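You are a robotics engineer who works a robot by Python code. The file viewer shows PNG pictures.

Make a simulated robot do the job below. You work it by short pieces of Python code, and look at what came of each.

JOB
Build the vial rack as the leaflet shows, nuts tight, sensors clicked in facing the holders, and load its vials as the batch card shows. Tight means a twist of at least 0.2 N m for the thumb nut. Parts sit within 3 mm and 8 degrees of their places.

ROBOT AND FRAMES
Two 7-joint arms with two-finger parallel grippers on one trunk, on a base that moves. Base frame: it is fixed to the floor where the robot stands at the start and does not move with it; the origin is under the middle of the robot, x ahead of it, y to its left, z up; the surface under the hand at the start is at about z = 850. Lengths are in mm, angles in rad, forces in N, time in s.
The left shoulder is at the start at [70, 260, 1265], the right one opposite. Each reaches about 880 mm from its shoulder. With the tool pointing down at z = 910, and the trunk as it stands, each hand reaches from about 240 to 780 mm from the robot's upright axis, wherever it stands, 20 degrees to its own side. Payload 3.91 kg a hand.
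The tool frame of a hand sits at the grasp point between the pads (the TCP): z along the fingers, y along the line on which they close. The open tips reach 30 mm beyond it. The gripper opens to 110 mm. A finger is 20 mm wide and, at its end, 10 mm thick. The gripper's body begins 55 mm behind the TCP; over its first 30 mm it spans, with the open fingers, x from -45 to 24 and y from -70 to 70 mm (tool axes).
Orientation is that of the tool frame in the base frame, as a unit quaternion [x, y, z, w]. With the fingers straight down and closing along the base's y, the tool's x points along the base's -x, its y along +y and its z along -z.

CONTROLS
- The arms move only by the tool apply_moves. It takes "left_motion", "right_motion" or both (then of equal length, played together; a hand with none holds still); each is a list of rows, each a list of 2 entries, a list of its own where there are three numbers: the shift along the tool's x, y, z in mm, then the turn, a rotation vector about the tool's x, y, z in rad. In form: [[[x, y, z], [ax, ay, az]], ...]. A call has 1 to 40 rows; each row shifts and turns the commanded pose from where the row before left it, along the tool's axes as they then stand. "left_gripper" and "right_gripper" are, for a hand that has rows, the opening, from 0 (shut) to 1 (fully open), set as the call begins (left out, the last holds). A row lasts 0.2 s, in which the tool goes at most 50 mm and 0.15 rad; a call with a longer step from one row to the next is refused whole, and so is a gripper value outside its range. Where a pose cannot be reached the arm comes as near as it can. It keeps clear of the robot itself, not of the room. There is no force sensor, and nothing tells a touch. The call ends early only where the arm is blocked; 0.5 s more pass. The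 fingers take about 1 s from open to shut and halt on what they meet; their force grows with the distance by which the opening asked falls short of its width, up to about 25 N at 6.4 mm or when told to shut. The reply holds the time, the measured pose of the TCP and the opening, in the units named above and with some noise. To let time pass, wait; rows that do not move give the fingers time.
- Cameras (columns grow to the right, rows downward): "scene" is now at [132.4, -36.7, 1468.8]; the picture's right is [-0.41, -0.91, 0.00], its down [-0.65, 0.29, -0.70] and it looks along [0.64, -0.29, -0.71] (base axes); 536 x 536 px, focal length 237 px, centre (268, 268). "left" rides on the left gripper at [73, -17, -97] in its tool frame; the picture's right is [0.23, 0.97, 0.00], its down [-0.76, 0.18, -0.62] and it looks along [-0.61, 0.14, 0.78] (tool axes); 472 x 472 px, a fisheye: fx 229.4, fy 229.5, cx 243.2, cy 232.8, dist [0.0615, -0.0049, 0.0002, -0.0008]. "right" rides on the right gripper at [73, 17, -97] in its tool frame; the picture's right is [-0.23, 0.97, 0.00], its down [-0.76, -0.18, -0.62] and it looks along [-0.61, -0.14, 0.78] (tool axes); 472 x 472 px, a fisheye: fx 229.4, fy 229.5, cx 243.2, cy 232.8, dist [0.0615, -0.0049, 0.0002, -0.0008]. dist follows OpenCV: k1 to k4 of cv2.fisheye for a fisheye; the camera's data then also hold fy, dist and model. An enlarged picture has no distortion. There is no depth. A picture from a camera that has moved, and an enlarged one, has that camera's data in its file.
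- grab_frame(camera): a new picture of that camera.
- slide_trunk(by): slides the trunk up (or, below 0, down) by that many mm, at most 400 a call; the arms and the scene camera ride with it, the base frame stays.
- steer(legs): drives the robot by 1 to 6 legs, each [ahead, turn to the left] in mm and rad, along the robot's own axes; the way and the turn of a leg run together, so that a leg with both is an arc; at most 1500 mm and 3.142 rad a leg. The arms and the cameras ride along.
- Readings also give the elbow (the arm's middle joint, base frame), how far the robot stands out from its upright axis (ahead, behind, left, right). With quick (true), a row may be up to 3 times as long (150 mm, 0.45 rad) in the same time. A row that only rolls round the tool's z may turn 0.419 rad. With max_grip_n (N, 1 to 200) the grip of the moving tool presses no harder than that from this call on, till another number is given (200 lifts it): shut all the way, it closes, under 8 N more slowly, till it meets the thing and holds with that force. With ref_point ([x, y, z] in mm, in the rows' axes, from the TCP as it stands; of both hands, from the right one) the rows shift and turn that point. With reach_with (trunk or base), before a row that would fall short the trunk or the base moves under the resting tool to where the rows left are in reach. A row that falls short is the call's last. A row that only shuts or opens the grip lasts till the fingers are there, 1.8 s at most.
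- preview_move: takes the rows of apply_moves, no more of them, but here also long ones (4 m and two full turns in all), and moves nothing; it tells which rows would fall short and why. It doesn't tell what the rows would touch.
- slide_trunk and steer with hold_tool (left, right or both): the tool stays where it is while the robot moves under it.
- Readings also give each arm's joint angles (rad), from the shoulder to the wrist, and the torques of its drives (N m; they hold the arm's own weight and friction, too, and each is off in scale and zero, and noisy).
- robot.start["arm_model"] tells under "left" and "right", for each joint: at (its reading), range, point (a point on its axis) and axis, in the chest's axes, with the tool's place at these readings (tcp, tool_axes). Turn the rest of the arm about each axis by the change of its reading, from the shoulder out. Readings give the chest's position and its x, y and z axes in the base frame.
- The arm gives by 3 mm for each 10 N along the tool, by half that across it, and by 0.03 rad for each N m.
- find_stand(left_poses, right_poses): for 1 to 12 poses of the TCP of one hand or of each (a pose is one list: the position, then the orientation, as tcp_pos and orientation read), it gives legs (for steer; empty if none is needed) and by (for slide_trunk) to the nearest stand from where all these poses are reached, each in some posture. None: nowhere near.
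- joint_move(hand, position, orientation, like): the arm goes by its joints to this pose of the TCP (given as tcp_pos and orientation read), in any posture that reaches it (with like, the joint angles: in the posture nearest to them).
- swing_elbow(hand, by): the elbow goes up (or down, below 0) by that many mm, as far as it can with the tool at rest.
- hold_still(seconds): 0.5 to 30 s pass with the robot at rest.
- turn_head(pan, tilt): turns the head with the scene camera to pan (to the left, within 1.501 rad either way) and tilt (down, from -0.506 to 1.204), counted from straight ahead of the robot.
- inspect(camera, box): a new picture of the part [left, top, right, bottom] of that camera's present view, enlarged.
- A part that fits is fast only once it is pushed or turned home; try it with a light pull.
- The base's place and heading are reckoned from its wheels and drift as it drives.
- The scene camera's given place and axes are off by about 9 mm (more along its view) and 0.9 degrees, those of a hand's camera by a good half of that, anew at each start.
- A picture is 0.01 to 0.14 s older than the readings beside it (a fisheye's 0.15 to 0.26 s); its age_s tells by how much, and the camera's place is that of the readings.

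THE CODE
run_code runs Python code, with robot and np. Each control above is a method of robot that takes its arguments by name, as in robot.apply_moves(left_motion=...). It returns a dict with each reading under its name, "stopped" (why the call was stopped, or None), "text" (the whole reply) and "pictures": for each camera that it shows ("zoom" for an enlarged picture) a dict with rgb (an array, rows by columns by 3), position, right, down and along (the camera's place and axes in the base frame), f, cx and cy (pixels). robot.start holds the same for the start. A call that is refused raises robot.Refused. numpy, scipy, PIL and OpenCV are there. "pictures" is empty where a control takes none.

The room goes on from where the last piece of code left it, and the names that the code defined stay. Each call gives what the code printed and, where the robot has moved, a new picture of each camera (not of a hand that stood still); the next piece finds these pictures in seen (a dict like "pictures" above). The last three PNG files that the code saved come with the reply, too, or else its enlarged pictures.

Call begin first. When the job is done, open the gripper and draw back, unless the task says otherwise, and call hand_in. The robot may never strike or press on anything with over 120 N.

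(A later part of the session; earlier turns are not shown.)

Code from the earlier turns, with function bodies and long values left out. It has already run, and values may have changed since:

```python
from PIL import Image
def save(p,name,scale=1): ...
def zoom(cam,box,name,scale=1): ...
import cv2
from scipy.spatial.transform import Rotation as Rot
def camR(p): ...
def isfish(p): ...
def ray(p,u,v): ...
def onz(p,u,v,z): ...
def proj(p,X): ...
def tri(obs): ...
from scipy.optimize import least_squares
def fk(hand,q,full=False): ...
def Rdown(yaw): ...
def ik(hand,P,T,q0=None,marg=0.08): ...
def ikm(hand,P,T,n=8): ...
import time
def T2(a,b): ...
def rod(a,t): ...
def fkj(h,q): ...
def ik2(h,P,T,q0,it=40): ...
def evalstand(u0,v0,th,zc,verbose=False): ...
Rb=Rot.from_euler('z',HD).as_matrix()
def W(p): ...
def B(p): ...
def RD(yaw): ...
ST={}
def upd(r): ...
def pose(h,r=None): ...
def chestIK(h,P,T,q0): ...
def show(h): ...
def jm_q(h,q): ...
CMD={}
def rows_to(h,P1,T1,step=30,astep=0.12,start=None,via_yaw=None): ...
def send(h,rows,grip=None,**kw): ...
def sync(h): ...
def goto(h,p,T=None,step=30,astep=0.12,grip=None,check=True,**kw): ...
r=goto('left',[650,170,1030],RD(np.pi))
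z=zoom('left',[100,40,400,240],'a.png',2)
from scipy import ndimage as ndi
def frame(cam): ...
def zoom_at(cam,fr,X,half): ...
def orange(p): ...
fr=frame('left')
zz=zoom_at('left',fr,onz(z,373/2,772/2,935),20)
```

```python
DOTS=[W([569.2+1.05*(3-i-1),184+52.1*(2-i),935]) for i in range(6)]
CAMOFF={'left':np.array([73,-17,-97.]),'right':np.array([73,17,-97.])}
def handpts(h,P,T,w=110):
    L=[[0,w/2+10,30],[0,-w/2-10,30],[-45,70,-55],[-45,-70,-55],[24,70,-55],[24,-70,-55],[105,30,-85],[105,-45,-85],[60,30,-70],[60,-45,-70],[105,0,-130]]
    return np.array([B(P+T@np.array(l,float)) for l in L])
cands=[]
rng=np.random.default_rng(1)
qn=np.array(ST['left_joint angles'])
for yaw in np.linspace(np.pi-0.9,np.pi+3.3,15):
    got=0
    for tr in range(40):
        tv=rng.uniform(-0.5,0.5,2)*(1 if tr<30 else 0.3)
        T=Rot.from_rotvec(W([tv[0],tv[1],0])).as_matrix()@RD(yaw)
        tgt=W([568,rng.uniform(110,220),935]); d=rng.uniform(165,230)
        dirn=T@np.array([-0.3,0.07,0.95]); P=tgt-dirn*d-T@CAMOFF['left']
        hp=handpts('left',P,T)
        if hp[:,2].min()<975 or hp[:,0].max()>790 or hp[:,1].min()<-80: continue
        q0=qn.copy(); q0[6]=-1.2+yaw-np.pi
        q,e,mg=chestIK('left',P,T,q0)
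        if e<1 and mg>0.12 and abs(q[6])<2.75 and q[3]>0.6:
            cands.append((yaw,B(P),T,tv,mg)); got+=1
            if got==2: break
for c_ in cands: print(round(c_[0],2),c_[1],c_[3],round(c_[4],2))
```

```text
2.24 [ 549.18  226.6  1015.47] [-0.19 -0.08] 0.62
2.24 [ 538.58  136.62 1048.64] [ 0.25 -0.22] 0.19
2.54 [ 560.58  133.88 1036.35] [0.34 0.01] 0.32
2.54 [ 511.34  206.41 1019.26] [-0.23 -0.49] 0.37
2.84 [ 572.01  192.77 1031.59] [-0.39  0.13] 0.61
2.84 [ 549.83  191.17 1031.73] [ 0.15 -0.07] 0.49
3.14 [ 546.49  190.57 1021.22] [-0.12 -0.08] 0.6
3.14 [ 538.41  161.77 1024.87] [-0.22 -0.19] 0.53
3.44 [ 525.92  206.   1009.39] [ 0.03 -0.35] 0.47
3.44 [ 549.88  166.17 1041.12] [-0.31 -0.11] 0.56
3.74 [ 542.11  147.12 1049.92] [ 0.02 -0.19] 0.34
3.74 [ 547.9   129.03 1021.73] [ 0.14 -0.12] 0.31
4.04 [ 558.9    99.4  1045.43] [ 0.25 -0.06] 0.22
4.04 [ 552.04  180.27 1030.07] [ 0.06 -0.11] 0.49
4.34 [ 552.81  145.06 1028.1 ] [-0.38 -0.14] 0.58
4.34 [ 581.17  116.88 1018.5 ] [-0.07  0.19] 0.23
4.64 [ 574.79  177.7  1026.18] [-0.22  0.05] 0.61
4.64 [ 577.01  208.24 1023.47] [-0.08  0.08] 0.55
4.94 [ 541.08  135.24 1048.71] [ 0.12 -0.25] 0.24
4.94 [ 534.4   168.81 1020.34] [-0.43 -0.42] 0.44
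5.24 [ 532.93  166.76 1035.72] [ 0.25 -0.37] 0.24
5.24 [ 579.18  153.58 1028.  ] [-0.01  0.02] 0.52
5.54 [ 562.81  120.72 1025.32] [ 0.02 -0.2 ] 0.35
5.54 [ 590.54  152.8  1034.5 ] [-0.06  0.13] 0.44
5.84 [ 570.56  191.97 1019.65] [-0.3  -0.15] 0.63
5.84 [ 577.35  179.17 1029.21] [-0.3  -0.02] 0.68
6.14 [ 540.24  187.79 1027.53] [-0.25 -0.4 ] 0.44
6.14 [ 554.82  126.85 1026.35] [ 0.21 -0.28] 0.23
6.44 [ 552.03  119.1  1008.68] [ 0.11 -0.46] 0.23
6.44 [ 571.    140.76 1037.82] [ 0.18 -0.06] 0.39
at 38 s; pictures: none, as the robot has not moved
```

```python
CAL=[]
def strip(p): return {k:v for k,v in p.items() if k!='rgb'}
def record(h):
    r=upd(robot.hold_still(seconds=0.6)); fr=frame(h); obs={}
    for i,X in enumerate(DOTS):
        c=proj(fr,X)
        if not(15<c[0]<457 and 15<c[1]<300): continue
        near=[o for o in orange(fr) if np.hypot(o[0]-c[0],o[1]-c[1])<22 and o[2]<120]
        if not near: continue
        o=min(near,key=lambda o:np.hypot(o[0]-c[0],o[1]-c[1]))
        zz=robot.inspect(camera=h,box=[int(o[0])-24,int(o[1])-24,int(o[0])+24,int(o[1])+24])['pictures']['zoom'] if 24<o[0]<447 and o[1]>24 else None
        if zz is None: continue
        cc=proj(zz,fr['position']+ray(fr,o[0]+.5,o[1]+.5)*200)
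        oo=[a for a in orange(zz) if np.hypot(a[0]-cc[0],a[1]-cc[1])<15]
        if oo:
            a=max(oo,key=lambda a:a[2]); obs[i]=(strip(zz),a[0]+.5,a[1]+.5,a[2])
    CAL.append(dict(h=h,cmd=CMD[h],meas=pose(h),fr=strip(fr),obs=obs,q=np.array(ST[h+'_joint angles']),chest=np.array(ST['chest position'])))
    return obs
record('left')
for yaw,p_,T,tv,mg in cands:
    try: goto('left',p_,T)
    except RuntimeError as ex:
        print(ex)
        if 'stop' in str(ex): break
        continue
    o=record('left'); print(round(yaw,2),list(o),B(pose('left')[0]-CMD['left'][0]),Rot.from_matrix(pose('left')[1]@CMD['left'][1].T).as_rotvec()*1000,ST['left_joint angles'])
save(frame('left'),'a.png')
```

```text
2.24 [0, 1, 2, 3, 4, 5] [ 0.77 -2.89 -4.47] [ 3.49 -2.37  0.55] [1.475, 1.963, -1.827, 1.639, -1.141, 0.195, -2.436]
2.24 [0, 1, 2, 3, 4, 5] [ 0.94  0.32 -4.14] [-5.91 -5.77  5.82] [1.358, 1.937, -1.693, 2.325, -1.274, -0.496, -1.756]
2.54 [1, 2, 3, 4, 5] [ 1.19  1.1  -1.35] [-1.86  0.28 -1.17] [0.707, 1.702, -1.103, 2.178, -1.459, -0.353, -1.279]
2.54 [1, 2, 3, 4, 5] [ 0.12 -1.06 -1.96] [ 1.47 -0.89 -0.99] [1.007, 2.168, -2.028, 1.932, -0.087, 0.202, -2.075]
2.84 [0, 2, 3, 4, 5] [ 0.13 -0.11 -1.19] [-3.57 -4.09 -3.2 ] [0.56, 1.805, -1.225, 1.484, -1.016, 0.661, -1.756]
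2.84 [0, 1, 2, 3, 4, 5] [-0.02 -0.5  -0.73] [-0.14 -4.42 -2.86] [0.648, 1.951, -1.328, 2.032, -0.876, -0.161, -1.393]
3.14 [0, 1, 2, 3, 4, 5] [ 1.27  0.39 -2.42] [0.75 0.51 3.55] [0.724, 1.967, -1.489, 1.874, -0.689, 0.178, -1.243]
3.14 [0, 1, 2, 3, 4, 5] [ 1.03 -0.32 -2.97] [-3.33 -3.41  3.75] [0.815, 2.035, -1.625, 1.974, -0.517, 0.178, -1.25]
3.44 [0, 1, 2, 3, 5] [-0.59  2.09 -2.39] [-2.01 -5.46 -0.53] [0.895, 2.089, -1.845, 2.03, -0.305, -0.147, -1.086]
3.44 [0, 1, 2, 3, 4, 5] [ 1.12  0.82 -0.82] [ 0.2  -2.57  2.02] [0.778, 2.009, -1.511, 1.864, -0.641, 0.384, -0.956]
3.74 [0, 1, 2, 3, 4, 5] [ 0.49  0.46 -0.32] [-1.29 -3.97 -1.85] [0.794, 2.047, -1.445, 2.18, -0.74, -0.15, -0.494]
3.74 [0, 1, 2, 3, 4, 5] [ 0.14  1.17 -1.23] [-2.39 -3.6  -0.18] [0.716, 1.894, -1.342, 2.204, -0.925, -0.319, -0.323]
4.04 [1, 2, 3, 4, 5] [-0.38  0.17 -2.73] [ 0.48 -0.61 -0.73] [0.695, 1.731, -1.059, 2.295, -1.391, -0.332, 0.297]
4.04 [0, 1, 2, 3, 4] [ 0.22  1.53 -2.17] [ 2.82 -3.52 -0.55] [0.717, 1.97, -1.405, 2.026, -0.792, -0.098, -0.236]
4.34 [2, 3, 4, 5] [ 1.32 -0.01 -2.6 ] [-1.1  -0.12 -1.82] [0.838, 1.983, -1.6, 1.878, -0.562, 0.391, -0.049]
4.34 [2, 3, 4, 5] [ 0.07  2.37 -2.5 ] [-3.43 -2.78  4.64] [0.703, 1.696, -1.115, 1.845, -1.274, 0.14, 0.145]
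4.64 [1, 2, 3, 4, 5] [2.04 1.93 0.12] [-5.15 -0.18  5.64] [0.759, 1.845, -1.34, 1.689, -0.979, 0.365, 0.199]
4.64 [0, 1, 2, 3, 4] [ 1.4   2.53 -1.27] [-1.37 -1.56  2.86] [0.714, 1.824, -1.281, 1.658, -1.059, 0.237, 0.18]
4.94 [1, 2, 3, 4, 5] [ 1.44 -0.6   0.59] [-0.41 -3.6   5.38] [0.813, 2.023, -1.445, 2.281, -0.784, -0.353, 0.794]
4.94 [1, 2, 3, 4] [ 1.7  -2.15 -1.64] [ 0.79  0.89 -2.91] [1.086, 2.101, -1.974, 1.873, -0.239, 0.393, 0.403]
5.24 [0, 1, 2, 3, 4] [ 0.53 -0.28 -1.32] [-0.13 -1.8   3.18] [0.92, 2.058, -1.698, 2.279, -0.571, -0.579, 0.908]
5.24 [0, 1, 2, 3, 4, 5] [ 0.24  0.25 -3.9 ] [-3.38 -7.79  0.83] [0.812, 1.824, -1.293, 1.911, -1.089, 0.028, 0.998]
5.54 [0, 1, 2, 3, 4] [ 0.89  2.25 -1.32] [ 1.24 -2.24  3.34] [0.853, 1.934, -1.466, 2.169, -0.799, -0.227, 1.372]
5.54 [0, 1, 2, 3, 4] [ 0.42  0.46 -1.4 ] [-0.26 -1.74  5.14] [0.794, 1.742, -1.175, 1.77, -1.278, 0.155, 1.237]
5.84 [1, 2, 3, 4, 5] [-1.28  2.1  -2.65] [0.34 0.39 1.27] [0.932, 1.937, -1.63, 1.716, -0.681, 0.389, 1.351]
5.84 [0, 1, 2, 3, 4, 5] [-0.41  1.21 -0.81] [-1.36 -3.59  0.69] [0.873, 1.88, -1.47, 1.686, -0.887, 0.424, 1.368]
6.14 [0, 1, 2, 3, 4, 5] [-0.64  0.39 -2.63] [ 0.59 -5.13  3.97] [1.105, 2.129, -1.883, 1.927, -0.391, 0.197, 1.585]
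6.14 [0, 1, 2, 3, 4, 5] [ 2.09  0.32 -1.05] [-7.59 -0.76 -1.48] [0.909, 1.908, -1.525, 2.285, -0.873, -0.541, 2.063]
6.44 [0, 1, 2, 3, 4] [ 3.05  1.69 -1.18] [ 0.34 -3.67 -0.25] [1.038, 1.988, -1.885, 2.279, -0.358, -0.593, 2.016]
6.44 [0, 1, 2, 3, 4, 5] [ 1.   -0.69 -1.22] [-2.95 -3.66 -0.37] [0.904, 1.815, -1.323, 2.115, -1.206, -0.255, 2.396]
at 97 s; pictures: scene, left, a.png
```

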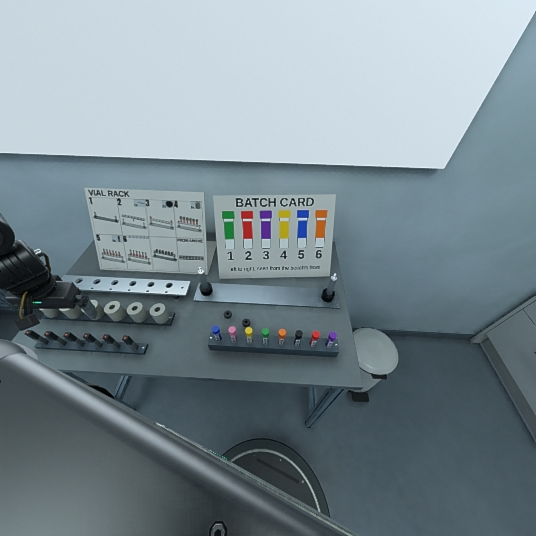

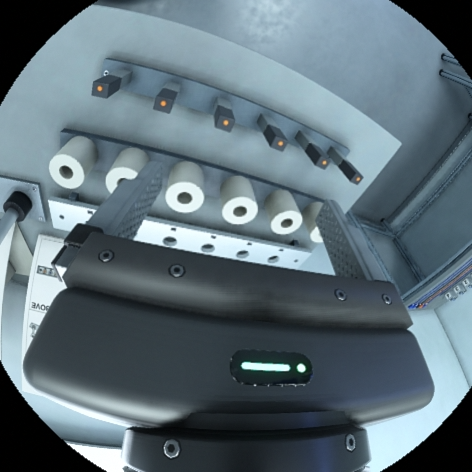

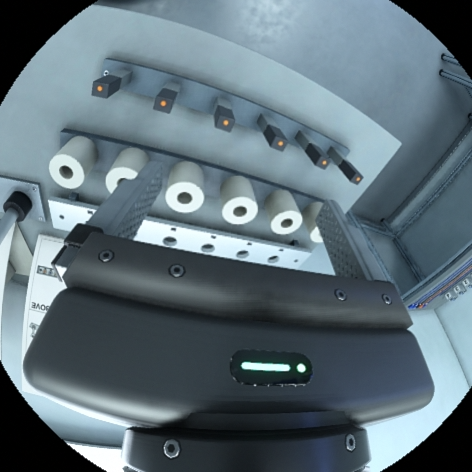

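```python
def orth(R):
    U,_,Vt=np.linalg.svd(R); return U@Vt
# nominal mount from data
Rm=Rot.from_matrix([c['meas'][1].T@orth(camR(c['fr'])) for c in CAL]).mean().as_matrix()
tm=np.array([c['meas'][1].T@(c['fr']['position']-c['meas'][0]) for c in CAL]); print(tm.mean(0),tm.std(0)); print(Rm.T.round(4).tolist()); tm=tm.mean(0)
def toolfrom(fr,Rm=Rm,tm=tm):
    T=orth(camR(fr))@Rm.T; return np.array(fr['position'])-T@tm,T
def fit(src,data=CAL):
    poses=[dict(cmd=c['cmd'],meas=c['meas'],cam=toolfrom(c['fr']))[src] for c in data]
    def f(x):
        Rc=Rm@Rot.from_rotvec(x[3:6]).as_matrix(); tc=tm+x[:3]; D=x[6:].reshape(-1,3); out=[]
        for c,(P,T) in zip(data,poses):
            Rw=T@Rc; o=P+T@tc
            for i,(z_,u,v,a) in c['obs'].items():
                d=np.array([(u-z_['cx'])/z_['f'],(v-z_['cy'])/z_['f'],1]); d/=np.linalg.norm(d)
                q=Rw.T@(D[i]-o); out.append(q-d*(q@d))
        return np.concatenate(out)
    r=least_squares(f,np.r_[np.zeros(6),np.array(DOTS).ravel()],loss='soft_l1',f_scale=0.5)
    e=np.linalg.norm(r.fun.reshape(-1,3),axis=1)
    print(src,'dt',r.x[:3],'dr',r.x[3:6]*1000,'rms',np.sqrt((e**2).mean()),'med',np.median(e)); print(np.array([B(d) for d in r.x[6:].reshape(-1,3)]))
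    return r,e
for src in('cmd','meas','cam'): rr,e=fit(src)
print(e)
```

```text
[ 72.95 -16.64 -96.92] [1.27 0.95 0.82]
[[0.2275, 0.9738, 0.0002], [-0.7616, 0.178, -0.6231], [-0.6068, 0.1416, 0.7821]]
cmd dt [-0.59 -2.37 -7.85] dr [ -9.87   5.74 -10.41] rms 1.303980612411891 med 1.1058794098072495
[[556.08 295.73 936.35]
 [555.58 240.75 936.05]
 [555.17 185.6  935.79]
 [554.65 130.41 935.71]
 [554.04  75.13 935.55]
 [553.65  20.12 935.79]]
meas dt [-0.56 -1.93 -7.92] dr [-10.46   4.09 -12.96] rms 0.803135192535652 med 0.6088054634437283
[[556.67 296.56 933.63]
 [556.2  241.01 934.08]
 [555.81 185.86 934.21]
 [555.41 130.77 934.28]
 [554.98  75.7  934.37]
 [554.55  20.45 934.07]]
cam dt [ 0.1  -2.05 -7.49] dr [-13.85   3.94 -10.11] rms 0.8254011930736342 med 0.6474843450590264
[[557.59 295.45 934.38]
 [557.11 240.61 933.88]
 [556.59 185.4  933.85]
 [556.07 130.22 933.96]
 [555.51  75.1  934.15]
 [555.    20.16 934.51]]
[1.08 1.05 1.08 1.18 0.54 0.57 0.56 0.53 0.46 0.32 0.24 0.15 0.15 0.28 0.42 0.57 0.6  0.44 0.3  0.19 0.11 0.44 0.51 0.62 0.75 0.94 0.44 0.79 0.83
 0.82 0.81 0.75 0.51 0.56 0.79 1.05 1.28 0.55 0.6  0.74 0.92 1.06 1.23 0.98 1.1  1.16 1.14 1.08 1.03 1.14 0.96 0.85 0.71 0.45 0.54 0.47 0.65 0.88
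 1.08 1.22 0.63 0.44 0.09 0.11 0.23 0.25 0.06 0.32 0.39 0.34 0.21 0.22 0.64 0.63 0.65 0.65 0.61 0.39 0.41 0.44 0.42 0.37 1.18 1.23 1.24 1.24 1.23
 1.09 1.01 1.   1.09 1.07 1.05 1.02 1.01 0.41 0.65 0.77 0.85 0.87 1.17 1.18 1.03 0.82 0.53 1.21 1.21 1.14 1.09 0.71 0.89 0.77 0.68 0.57 0.43 0.42
 0.45 0.5  0.52 0.49 1.03 1.05 0.93 0.8  0.68 0.61 0.55 0.57 0.56 0.58 0.13 0.25 0.35 0.42 0.38 1.73 1.95 1.93 1.72 1.42 1.22 0.79 0.65 0.46 0.42
 0.62 0.98 1.23 1.36 1.35 1.28 1.12 0.85 0.54 0.38 0.38 0.46 0.62 0.54 0.56 0.5  0.44 0.44 0.54]
at 97 s; pictures: none, as the robot has not moved
```

```python
from scipy.sparse import lil_matrix
def BA(data,Rm,tm,D0,sig=dict(meas=(0.6,0.002),cam=(0.6,0.002),cmd=(1.2,0.003))):
    n=len(data); nd=len(D0)
    src=[dict(meas=c['meas'],cam=toolfrom(c['fr'],Rm,tm),cmd=c['cmd']) for c in data]
    def unpack(x):
        return Rm@Rot.from_rotvec(x[3:6]/1000).as_matrix(),tm+x[:3],x[6:9],x[9:9+3*nd].reshape(-1,3),x[9+3*nd:].reshape(-1,6)
    def f(x,det=False):
        Rc,tc,off,D,Q=unpack(x); out=[]; res={k:[] for k in sig}; img=[]
        for c,s_,q in zip(data,src,Q):
            P=s_['meas'][0]+q[:3]; T=Rot.from_rotvec(q[3:]/1000).as_matrix()@s_['meas'][1]
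            for k in sig:
                dp=s_[k][0]-P+(off if k=='cmd' else 0); E=s_[k][1]@T.T; dr=np.array([E[2,1]-E[1,2],E[0,2]-E[2,0],E[1,0]-E[0,1]])/2
                out+= [dp/sig[k][0],dr/sig[k][1]]; res[k].append(np.r_[dp,dr*1000])
            Rw=T@Rc;o=P+T@tc
            for i,(z_,u,v,a) in c['obs'].items():
                d=np.array([(u-z_['cx'])/z_['f'],(v-z_['cy'])/z_['f'],1]); d/=np.linalg.norm(d)
                w=Rw.T@(D[i]-o); e=w-d*(w@d); out.append(e/0.08); img.append(np.linalg.norm(e))
        return (res,img) if det else np.concatenate(out)
    r=least_squares(f,np.r_[np.zeros(9),np.array(D0).ravel(),np.zeros(6*n)],max_nfev=8,method='trf')
    res,img=f(r.x,True); cov=np.linalg.inv(r.jac.T@r.jac)
    print('mount',r.x[:6],'sd',np.sqrt(np.diag(cov))[:6],'cmdoff',r.x[6:9],'img rms',np.sqrt(np.mean(np.square(img))))
    for k in res: print(k,np.mean(res[k],0),np.std(res[k],0))
    Rc,tc,off,D,Q=unpack(r.x); print(np.array([B(d) for d in D])); return Rc,tc,D,res
tm=np.array([72.95,-16.8,-96.95])
t0=time.time(); Rc,tc,DD,res=BA(CAL,Rm,tm,rr.x[6:].reshape(-1,3)); print(time.time()-t0)
print(np.diff(DD,axis=0)@Rb)
```

```text
mount [ -0.4   -1.52  -8.15 -10.6    1.6   -9.63] sd [0.2  0.16 0.55 0.59 1.04 1.19] cmdoff [ 1.01 -0.07 -1.76] img rms 0.01902861582822276
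meas [-0.31  0.35 -0.03 -0.27 -0.65  0.16] [0.62 0.58 0.52 0.89 0.91 1.27]
cam [ 0.31 -0.35  0.03 -0.22 -0.16  0.16] [0.5  0.63 0.53 0.87 0.86 0.92]
cmd [-0.    0.    0.    0.85  1.78 -0.88] [0.79 1.01 0.92 2.25 1.67 2.25]
[[557.47 296.06 934.4 ]
 [556.84 240.89 934.38]
 [556.22 185.72 934.35]
 [555.59 130.56 934.35]
 [554.96  75.41 934.36]
 [554.33  20.27 934.36]]
9.062286615371704
[[ -0.63 -55.17  -0.02]
 [ -0.63 -55.17  -0.03]
 [ -0.62 -55.16   0.01]
 [ -0.63 -55.15   0.  ]
 [ -0.63 -55.14   0.  ]]
at 97 s; pictures: none, as the robot has not moved
```

```python
MOUNT={'left':dict(Rm=Rm,tm=tm,Rc=Rc,tc=tc+np.array([-0.08,0.02,0.45]))}
print(MOUNT['left']['tc'])
class Snap: pass
def snap(h,wait=0.6):
    if wait: upd(robot.hold_still(seconds=wait))
    fr=frame(h); m=MOUNT[h]; s=Snap(); s.h=h
    P1,T1=pose(h); P2,T2=toolfrom(fr,m['Rm'],m['tm'])
    s.P=(P1+P2)/2; s.T=orth(T1+T2); s.fr=fr; s.cmd=CMD[h]; s.w=ST[h+'_gripper_width']; s.z=[]
    return s
def fix(s,p):
    m=MOUNT[s.h]; R=s.T@m['Rc']; q=dict(p); q['position']=s.P+s.T@m['tc']; q['right'],q['down'],q['along']=R.T
    return q
def projN(p,X):
    c=(np.asarray(X,float)-p['position'])@camR(p)
    if isfish(p):
        r=np.maximum(np.hypot(c[...,0],c[...,1]),1e-9); th=np.arctan2(r,c[...,2]); k=p['dist']
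        td=th*(1+k[0]*th**2+k[1]*th**4+k[2]*th**6+k[3]*th**8)
        return np.stack([p['cx']+p['f']*td*c[...,0]/r,p['cy']+p['fy']*td*c[...,1]/r],-1)
    return np.stack([p['cx']+p['f']*c[...,0]/c[...,2],p['cy']+p['f']*c[...,1]/c[...,2]],-1)
def zget(s,cb,hu,hv=None,hz=0):
    hv=hu if hv is None else hv
    cs=np.array([W([cb[0]+a*hu,cb[1]+b*hv,cb[2]+c*hz]) for a in(-1,0,1) for b in(-1,0,1) for c in (-1,1)])
    px=projN(fix(s,s.fr),cs); lo=px.min(0); hi=px.max(0); c=(lo+hi)/2; hp=max((hi-lo).max()/2,12)
    N=s.fr['rgb'].shape[0]
    box=[max(0,c[0]-hp),max(0,c[1]-hp),min(N,c[0]+hp),min(N,c[1]+hp)]
    zz=robot.inspect(camera=s.h,box=[int(round(b)) for b in box])['pictures']['zoom']
    s.z.append(zz); return zz
def warp(p,cb,hu,hv,res=0.1):
    us=cb[0]+hu-(np.arange(int(round(2*hu/res)))+.5)*res; vs=cb[1]+hv-(np.arange(int(round(2*hv/res)))+.5)*res
    U,V=np.meshgrid(us,vs,indexing='ij'); X=np.stack([U,V,np.full_like(U,cb[2])],-1)@Rb.T
    px=(projN(p,X)-.5).astype(np.float32)
    return cv2.remap(p['rgb'],px[...,0],px[...,1],cv2.INTER_CUBIC)
def grid(img,cb,hu,hv,res,step=10):
    im=img.copy()
    for u in np.arange(np.ceil((cb[0]-hu)/step)*step,cb[0]+hu,step):
        y=int((cb[0]+hu-u)/res); cv2.line(im,(0,y),(12,y),(255,0,0),1); cv2.putText(im,'%d'%u,(14,y+4),0,0.4,(255,0,0),1)
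    for v in np.arange(np.ceil((cb[1]-hv)/step)*step,cb[1]+hv,step):
        x=int((cb[1]+hv-v)/res); cv2.line(im,(x,0),(x,12),(255,0,0),1); cv2.putText(im,'%d'%v,(x-14,24),0,0.4,(255,0,0),1)
    return im
def top(s,cb,hu,hv=None,res=0.1,step=10):
    hv=hu if hv is None else hv
    zz=zget(s,cb,hu,hv); return grid(warp(fix(s,zz),cb,hu,hv,res),cb,hu,hv,res,step)
def sv(img,name): Image.fromarray(np.ascontiguousarray(img)).save(name)
goto('left',[680,170,1030],RD(2*np.pi)); show('left')
goto('left',[740,170,1010],RD(2*np.pi)); show('left')
sA=snap('left'); sv(grid(warp(fix(sA,sA.fr),[720,170,880],130,280,0.5),[720,170,880],130,280,0.5,50),'a.png')
```

```text
[  72.47  -18.3  -104.65]
left bench [ 679.27  169.01 1030.5 ] ypr [0.006, -0.008, -0.003] w 110.3 q [ 0.93  1.58 -1.17  1.5  -1.33  0.02  1.85] t 98.1
left bench [ 741.41  169.54 1009.9 ] ypr [0.008, -0.004, -0.003] w 110.3 q [ 1.01  1.38 -1.13  1.14 -1.42 -0.04  1.67] t 99.3
at 100 s; pictures: scene, left, a.png
```

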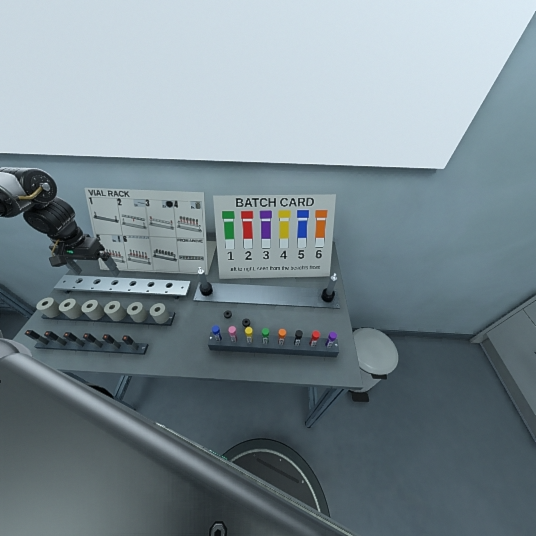

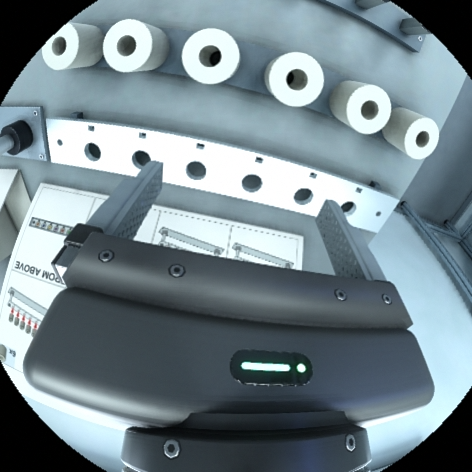

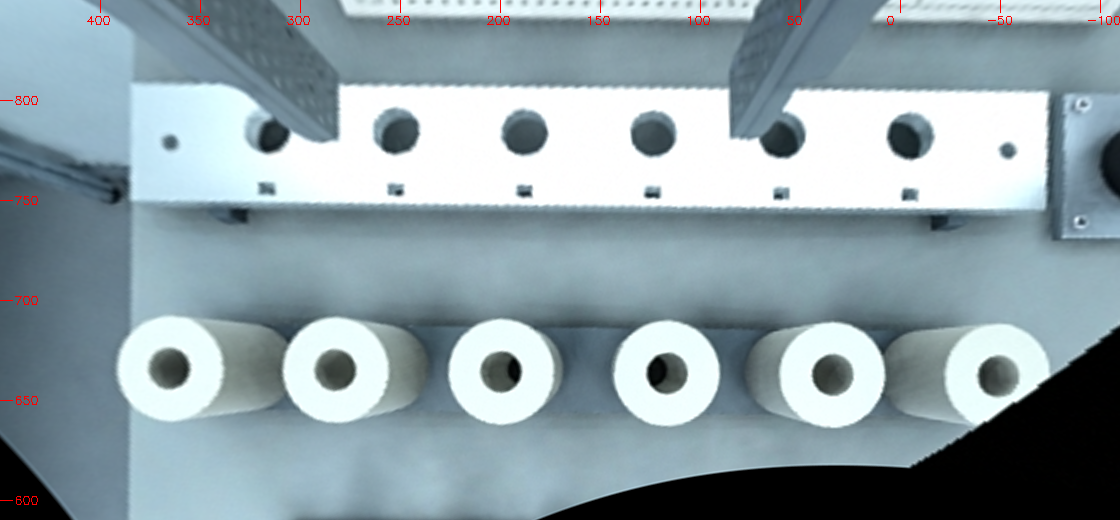

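```python
HD=-0.2704; Rb=Rot.from_euler('z',HD).as_matrix()
def gray(p): return p['rgb'].astype(np.float32)@np.array([.3,.5,.2],np.float32)
def samp(p,Xb,g=None):
    px=(projN(p,np.asarray(Xb)@Rb.T)-.5); g=gray(p) if g is None else g
    return ndi.map_coordinates(g,[px[...,1],px[...,0]],order=1,mode='nearest')
def fitcirc(pts,r=None):
    c0=pts.mean(0); 
    f=(lambda x:np.linalg.norm(pts-x[:2],axis=1)-x[2]) if r is None else (lambda x:np.linalg.norm(pts-x[:2],axis=1)-r)
    A=np.c_[2*pts,np.ones(len(pts))]; so=np.linalg.lstsq(A,(pts**2).sum(1),rcond=None)[0]; r0=np.sqrt(so[2]+so[0]**2+so[1]**2)
    x0=np.r_[so[:2],r0] if r is None else so[:2]
    o=least_squares(f,x0,loss='cauchy',f_scale=0.08)
    return o.x[:2],(o.x[2] if r is None else r),o.fun
def circ_p(p,cb,r,pol=1,win=3.0,ang=(0,360),g=None,first=False):
    # pol=+1: brighter outside
    c=np.array(cb[:2],float); g=gray(p) if g is None else g
    for it,w in enumerate((win,win*0.6,min(win*.4,0.7))):
        th=np.radians(np.linspace(ang[0],ang[1],90,endpoint=False)); rs=np.arange(max(0.2,r-w),r+w,0.03)
        X=np.stack([c[0]+np.outer(np.cos(th),rs),c[1]+np.outer(np.sin(th),rs),np.full((len(th),len(rs)),cb[2])],-1)
        d=pol*ndi.gaussian_filter1d(samp(p,X,g),4,axis=1,order=1)
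        k=d.argmax(1); st=d.max(1); ok=st>0.25*np.median(st)
        pts=np.c_[c[0]+np.cos(th)*rs[k],c[1]+np.sin(th)*rs[k]][ok]
        c,r,e=fitcirc(pts)
    return dict(o=B(p['position']),c=np.r_[c,cb[2]],r=r,inl=float((abs(e)<0.15).sum()/90),pts=pts)
def circ(s,cb,r,pol=1,win=3.0,**k):
    zz=zget(s,cb,r+win+2); return circ_p(fix(s,zz),cb,r,pol,win,**k)
def tri_c(cs):
    A=np.zeros((3,3));b=np.zeros(3)
    for c in cs:
        d=c['c']-c['o'];d/=np.linalg.norm(d);M_=np.eye(3)-np.outer(d,d);A+=M_;b+=M_@c['o']
    X=np.linalg.solve(A,b)
    return X,[at_z(c,X[2]) for c in cs]
def at_z(c,z):
    k=(z-c['o'][2])/(c['c'][2]-c['o'][2]); return np.r_[(c['o']+(c['c']-c['o'])*k)[:2],c['r']*k]
Rold=Rot.from_euler('z',0.0114).as_matrix()
hol=[Rold@np.array([784.5-0.45*i,316-64.3*i,880]) for i in range(6)]
ends=[Rold@np.array([779,365,880]),Rold@np.array([775,-53.5,880])]
def meas_plate(s,idx=range(6),eidx=(0,1)):
    o={}
    for i in idx: o['h%d'%i]=circ(s,hol[i],11.3,win=4)
    for i in eidx: o['e%d'%i]=circ(s,ends[i],4,win=3)
    for k,c in o.items(): print(k,c['c'],round(c['r'],2),round(c['inl'],2))
    return o
pA=meas_plate(sA,(1,2,3,5))
sv(top(sA,[775,160,880],45,60),'a.png')
```

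```text
h1 [781.6 261.  880. ] 12.0 1.0
h2 [781.68 196.67 880.  ] 12.01 1.0
h3 [781.77 132.3  880.  ] 12.01 1.0
h5 [781.91   3.44 880.  ] 11.98 1.0
e0 [774.58 373.89 880.  ] 4.39 1.0
e1 [775.15 -45.4  880.  ] 4.44 1.0
at 100 s; pictures: a.png
```

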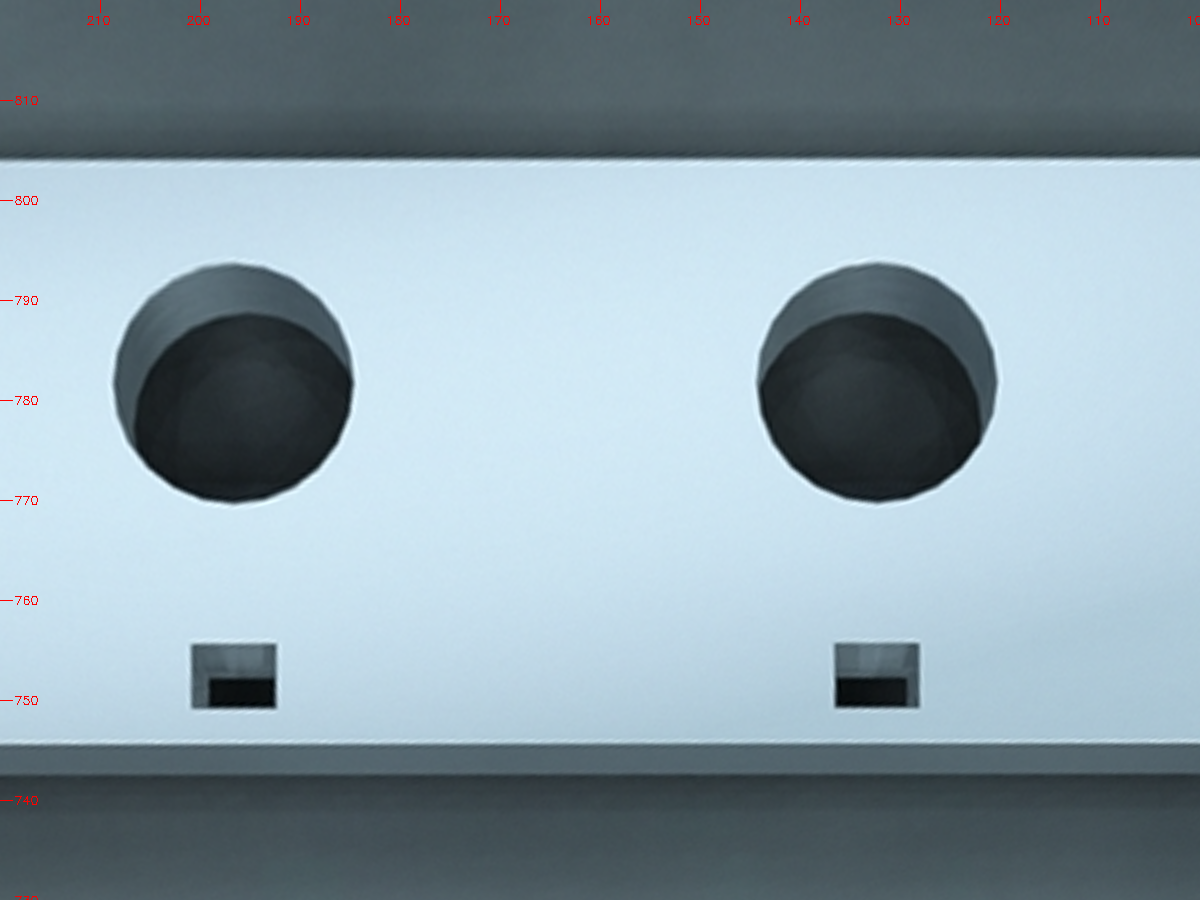

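```python
cam0=B(fix(sA,sA.fr)['position'])
hv=[365,282,199,117,34,-49]; hu=[666,665.5,664.5,663.5,663,662]
HS=[]
for u_,v_ in zip(hu,hv):
    X=Rold@np.array([u_,v_,880]); HS.append(cam0+(X-cam0)*(922-cam0[2])/(880-cam0[2]))
def meas_hold(s,idx=range(6)):
    o={}
    for i in idx:
        o['H%d'%i]=circ(s,HS[i],8.5,win=4)
    for k,c in o.items(): print(k,c['c'],round(c['r'],2),round(c['inl'],2))
    return o
hA=meas_hold(sA)
goto('left',[700,20,1010],RD(1.5*np.pi)); show('left')
sB=snap('left'); pB=meas_plate(sB,(3,4,5),(1,)); hB=meas_hold(sB,(3,4,5))
goto('left',[700,260,1010],RD(1.5*np.pi)); show('left')
sC=snap('left'); pC=meas_plate(sC,(0,1,2),(0,)); hC=meas_hold(sC,(0,1,2))
for k in list(pA)+list(hA):
    cs=[d[k] for d in(pA,hA,pB,hB,pC,hC) if k in d]
    if len(cs)>1: print(k,*tri_c(cs))
```

```text
H0 [662.64 334.3  922.  ] 8.64 1.0
H1 [662.68 266.33 922.  ] 8.64 0.93
H2 [662.66 198.44 922.  ] 8.51 0.84
H3 [662.71 130.03 922.  ] 8.51 0.81
H4 [662.82  62.03 922.  ] 8.66 0.97
H5 [662.89  -6.15 922.  ] 8.66 1.0
left bench [ 699.36   20.77 1011.7 ] ypr [-1.569, -0.001, 0.002] w 110.3 q [ 1.15  1.36 -1.33  1.78 -1.42 -0.12  0.74] t 103.1
h3 [782.6  131.33 880.  ] 12.03 1.0
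h4 [782.58  66.82 880.  ] 12.02 1.0
h5 [782.55   2.43 880.  ] 11.99 1.0
e1 [775.71 -46.32 880.  ] 4.4 1.0
H3 [663.64 127.35 922.  ] 8.55 0.86
H4 [663.73  58.74 922.  ] 8.55 0.86
H5 [663.9   -9.29 922.  ] 8.65 0.98
left bench [ 701.26  261.   1008.5 ] ypr [-1.569, -0.002, 0.003] w 110.3 q [ 1.07  1.47 -1.33  0.98 -1.33  0.1  -0.14] t 106.1
h0 [781.64 329.64 880.  ] 12.0 1.0
h1 [781.73 265.26 880.  ] 11.99 1.0
h2 [781.8  200.86 880.  ] 11.97 1.0
e0 [773.95 374.49 880.  ] 3.76 0.28
H0 [662.56 335.29 922.  ] 11.01 0.24
H1 [661.61 263.09 922.  ] 9.4 0.28
H2 [663.46 197.54 922.  ] 12.05 0.31
h1 [784.33 263.54 874.18] [array([784.45, 263.55,  12.3 ]), array([784.22, 263.56,  12.29])]
h2 [784.34 197.6  874.32] [array([784.47, 197.6 ,  12.3 ]), array([784.22, 197.63,  12.26])]
h3 [784.01 131.89 876.05] [array([783.7 , 131.85,  12.21]), array([784.31, 131.97,  12.24])]
h5 [783.93   1.   876.33] [array([783.72,   1.  ,  12.17]), array([784.13,   1.01,  12.18])]
e0 [774.64 374.64 879.1 ] [array([774.99, 374.72,   4.41]), array([774.3 , 374.65,   3.78])]
e1 [776.86 -48.28 876.71] [array([776.67, -48.27,   4.51]), array([777.04, -48.27,   4.46])]
H0 [662.53 335.29 920.94] [array([662.61, 335.28,   8.69]), array([662.45, 335.3 ,  11.07])]
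H1 [662.38 264.37 925.58] [array([662.76, 264.32,   8.48]), array([662.  , 264.4 ,   9.23])]
H2 [663.12 198.21 922.92] [array([662.69, 198.25,   8.47]), array([663.55, 198.19,  12.  ])]
H3 [662.7  128.81 913.54] [array([662.51, 128.77,   8.89]), array([662.88, 128.85,   8.92])]
H4 [662.7   56.88 911.7 ] [array([662.59,  56.85,   9.12]), array([662.81,  56.9 ,   9.01])]
H5 [662.85 -14.62 912.05] [array([662.67, -14.69,   9.11]), array([663.03, -14.57,   9.1 ])]
at 107 s; pictures: scene, left, 399_zoom.png, 400_zoom.png, 401_zoom.png
```

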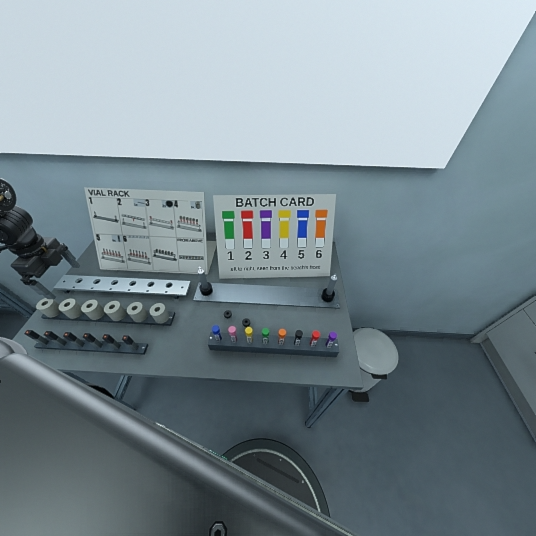

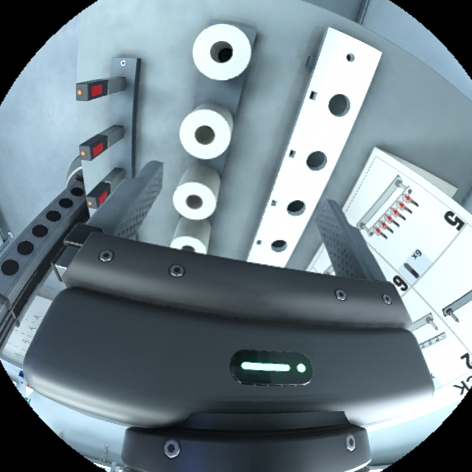

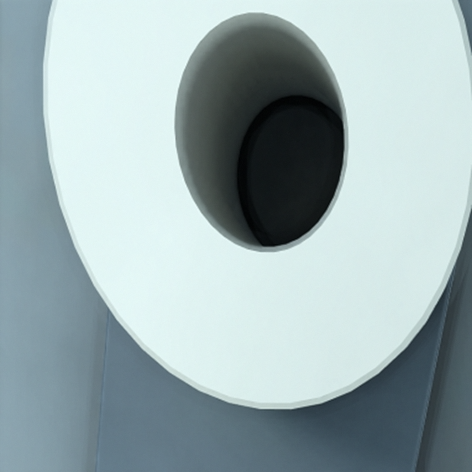

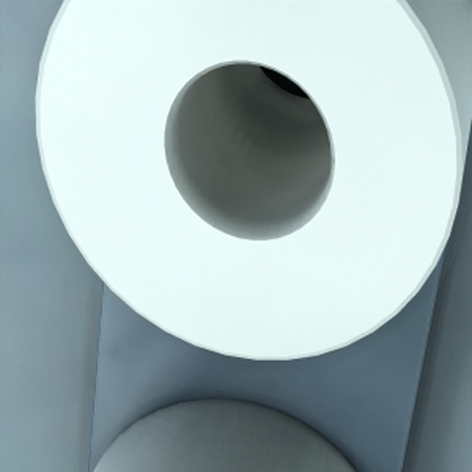

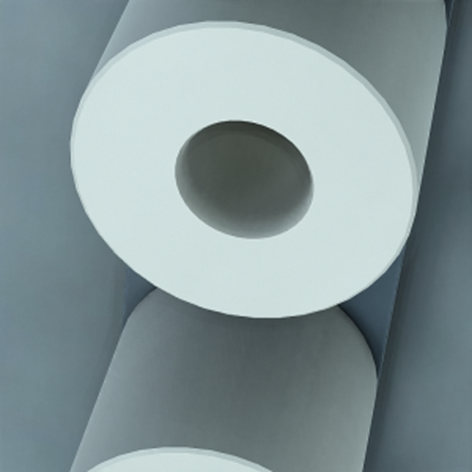

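```python
hol=[np.array([784.5,329.5-66*i,874]) for i in range(6)]
ends=[np.array([777.5,379.5,874]),np.array([777.5,-50.5,874])]
HS=[np.array([662.7,344.5-72*i,911.5]) for i in range(6)]
goto('left',[700,100,1060],RD(1.5*np.pi))
goto('left',[765,-130,1050],RD(1.5*np.pi)); show('left')
sD=snap('left')
sv(top(sD,[772,-125,965],45,45),'a.png')
save(zget(sD,[772,-125,965],25,25,25),'b.png',2)
```

```text
left bench [ 763.7  -128.99 1048.8 ] ypr [-1.567, -0.001, 0.002] w 110.3 q [ 1.72  0.95 -1.96  1.7  -1.29  0.05  1.08] t 111.2
at 112 s; pictures: scene, left, a.png, b.png
```

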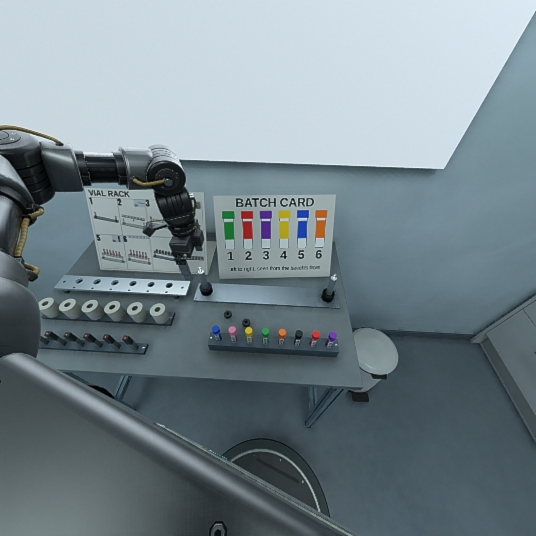

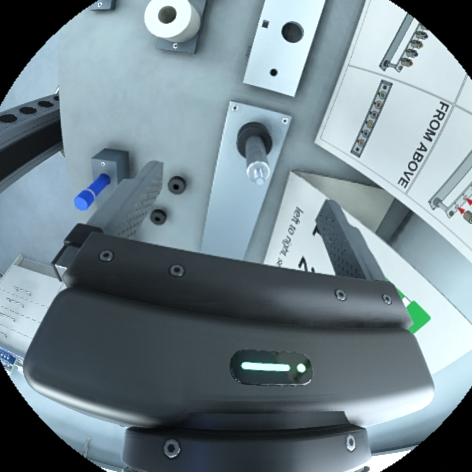

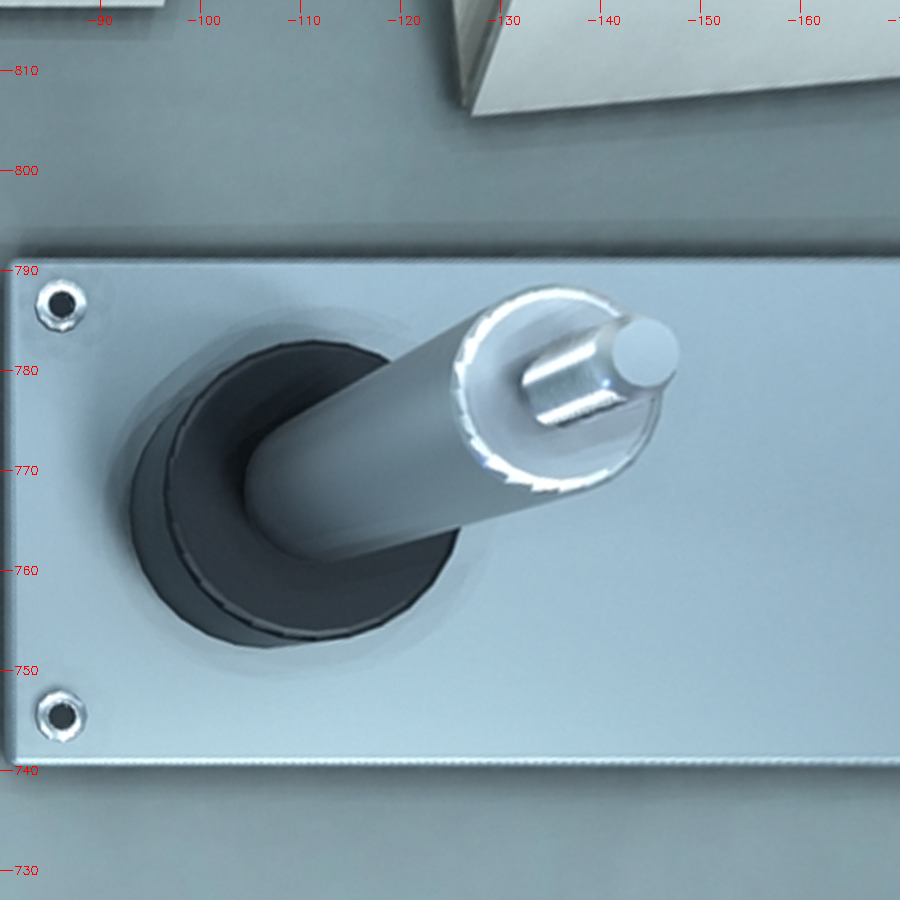

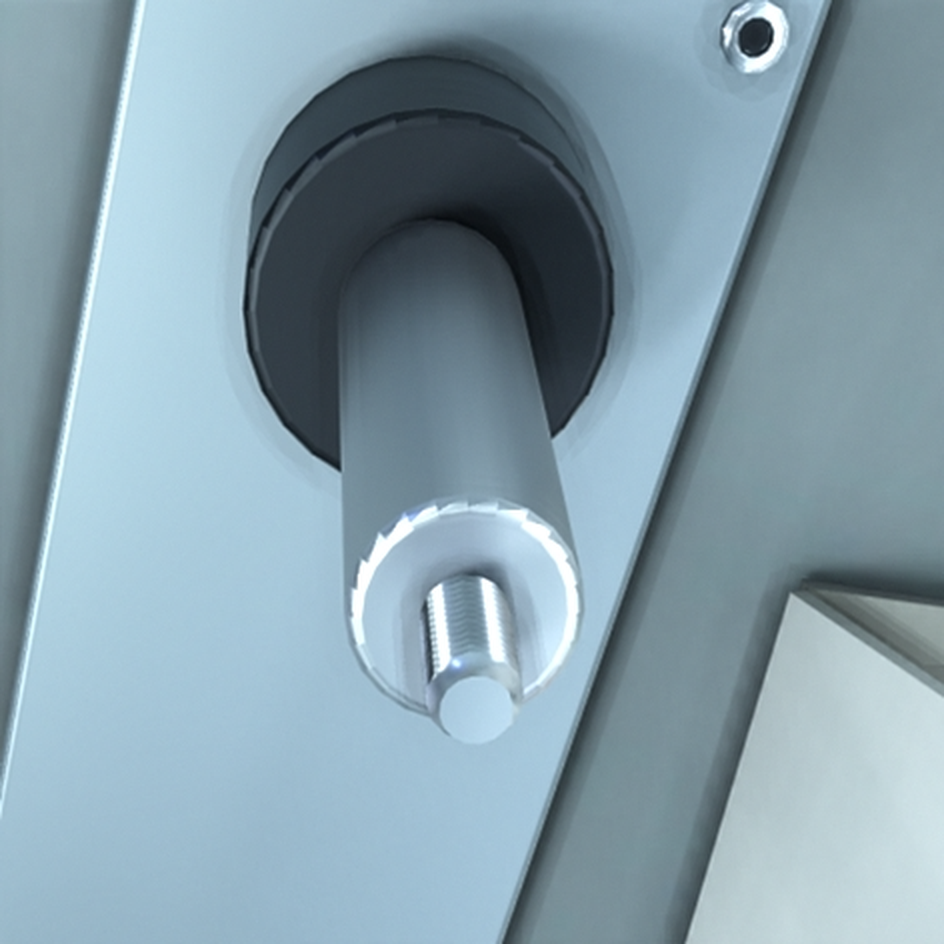

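```python
def lift(s,uv,z0,z1):
    o=B(fix(s,s.fr)['position']); X=np.r_[uv,z0]; return o+(X-o)*(z1-o[2])/(z0-o[2])
SCR={'LB':lift(sD,[786.5,-86.2],965,857),'LF':lift(sD,[745.3,-86.2],965,857)}
tipL=lift(sD,[781.7,-144.4],965,982); print(SCR,tipL)
def meas_scr(s,names):
    o={}
    for n in names: o[n]=circ(s,SCR[n],2.1,win=1.8); print(n,o[n]['c'],round(o[n]['r'],2),round(o[n]['inl'],2))
    return o
mD=meas_scr(sD,['LB','LF'])
goto('left',[765,-130,1030],RD(2*np.pi-0.3)); show('left')
sE=snap('left'); 
sv(top(sE,[777,-135,982],20,20,0.05,5),'a.png')
sv(top(sE,[777,-120,857],50,50),'b.png')
print(B(fix(sE,sE.fr)['position']),B(fix(sD,sD.fr)['position']))
```

```text
{'LB': array([ 810.17, -103.14,  857.  ]), 'LF': array([ 745.35, -103.14,  857.  ])} [ 778.41 -136.48  982.  ]
LB [ 810.2  -103.09  857.  ] 2.15 1.0
LF [ 745.4  -103.12  857.  ] 2.16 1.0
left bench [ 765.04 -128.93 1029.5 ] ypr [-0.301, 0.0, 0.0] w 110.3 q [ 1.67  0.94 -1.96  1.67 -1.26  0.02  2.33] t 114.6
[ 691.46 -125.25 1134.23] [ 745.22  -56.65 1153.36]
at 115 s; pictures: scene, left, a.png, b.png
```

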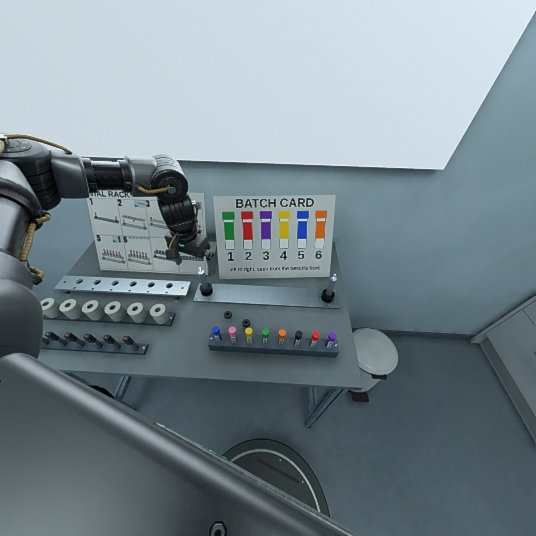

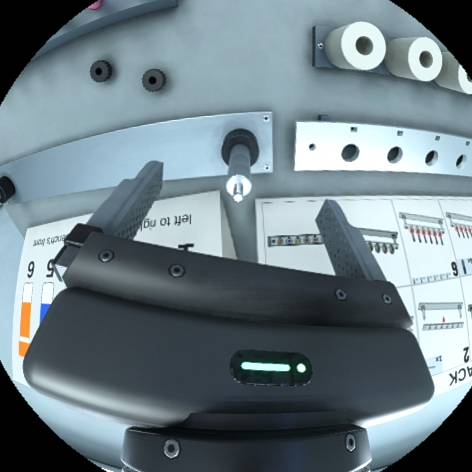

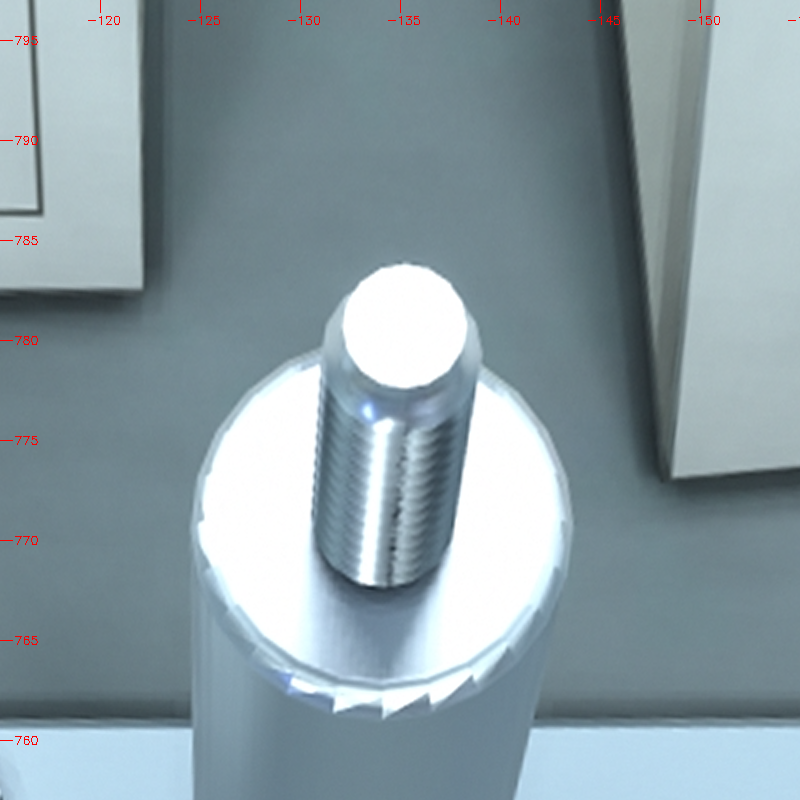

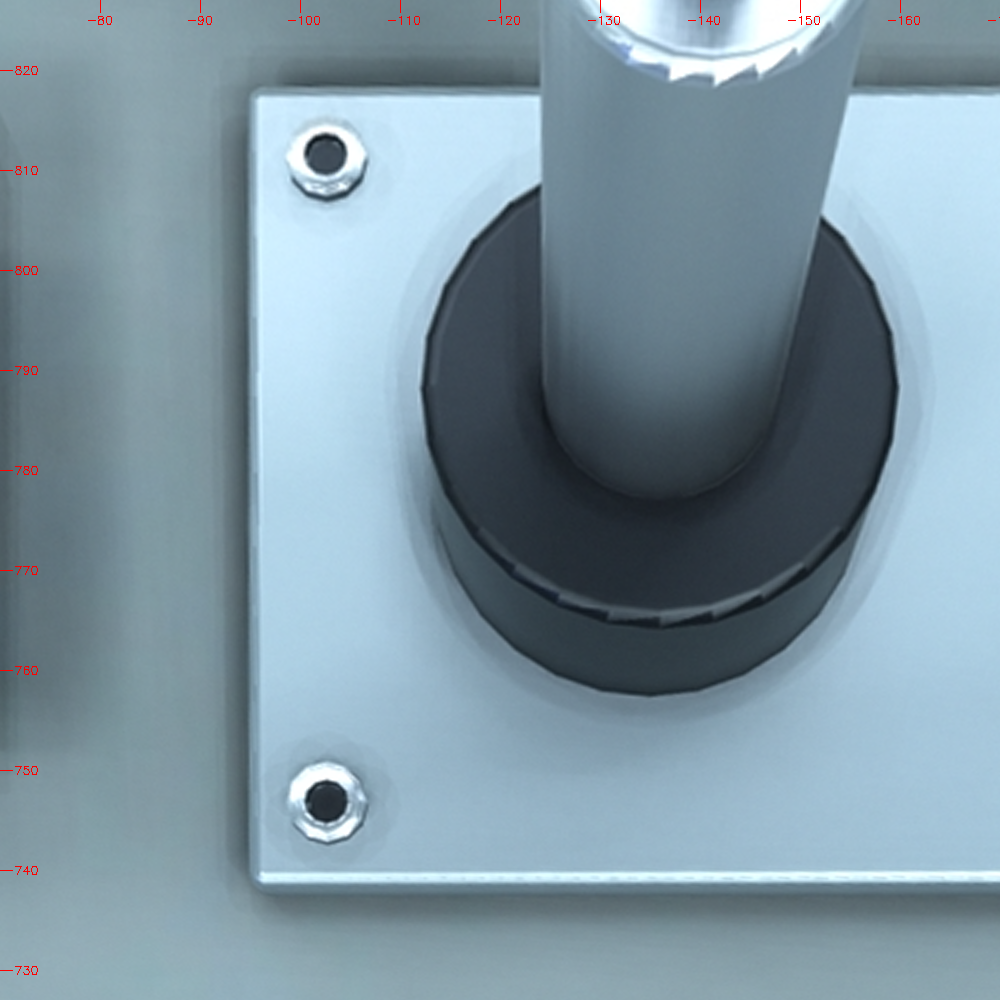

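```python
def pt(s,uv,z,r=0): return dict(o=B(fix(s,s.fr)['position']),c=np.r_[uv,z].astype(float),r=r)
mE=meas_scr(sE,['LB','LF'])
for k in mD: print(k,*tri_c([mD[k],mE[k]]))
tE=circ(sE,[780.7,-135.2,982],3.1,pol=-1,win=1); print(tE['c'],tE['r'],tE['inl'])
print('tip',*tri_c([tE,pt(sD,[781.7,-144.4],965,3.35)]))
print('shoulder',*tri_c([pt(sE,[771.2,-134.1],982,9.1),pt(sD,[778.2,-135.6],965,9.5)]))
goto('left',[745,-250,1050],RD(1.5*np.pi))
goto('left',[765,-555,1045],RD(1.5*np.pi)); show('left')
sF=snap('left')
sv(top(sF,[778,-564,984],20,20,0.05,5),'a.png')
sv(top(sF,[778,-575,859],50,50),'b.png')
```

```text
LB [ 811.49 -102.65  857.  ] 2.15 1.0
LF [ 746.83 -102.71  857.  ] 2.15 1.0
LB [ 809.65 -102.74  860.63] [array([ 809.4 , -102.52,    2.13]), array([ 809.92, -102.94,    2.13])]
LF [ 745.71 -102.77  860.98] [array([ 745.39, -102.5 ,    2.13]), array([ 746.03, -103.03,    2.12])]
[ 780.69 -135.24  982.  ] 3.076644673728777 1.0
tip [ 777.81 -134.72  986.39] [array([ 778.12, -134.95,    2.99]), array([ 777.56, -134.43,    2.97])]
shoulder [ 777.96 -134.58  968.32] [array([ 778.37, -134.9 ,    9.92]), array([ 777.62, -134.21,    9.33])]
left bench [ 766.96 -556.66 1045.6 ] ypr [-1.569, 0.003, -0.0] w 110.3 q [ 1.62 -0.27 -2.21  0.55 -1.23  0.56  1.25] t 120.5
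at 121 s; pictures: scene, left, a.png, b.png
```

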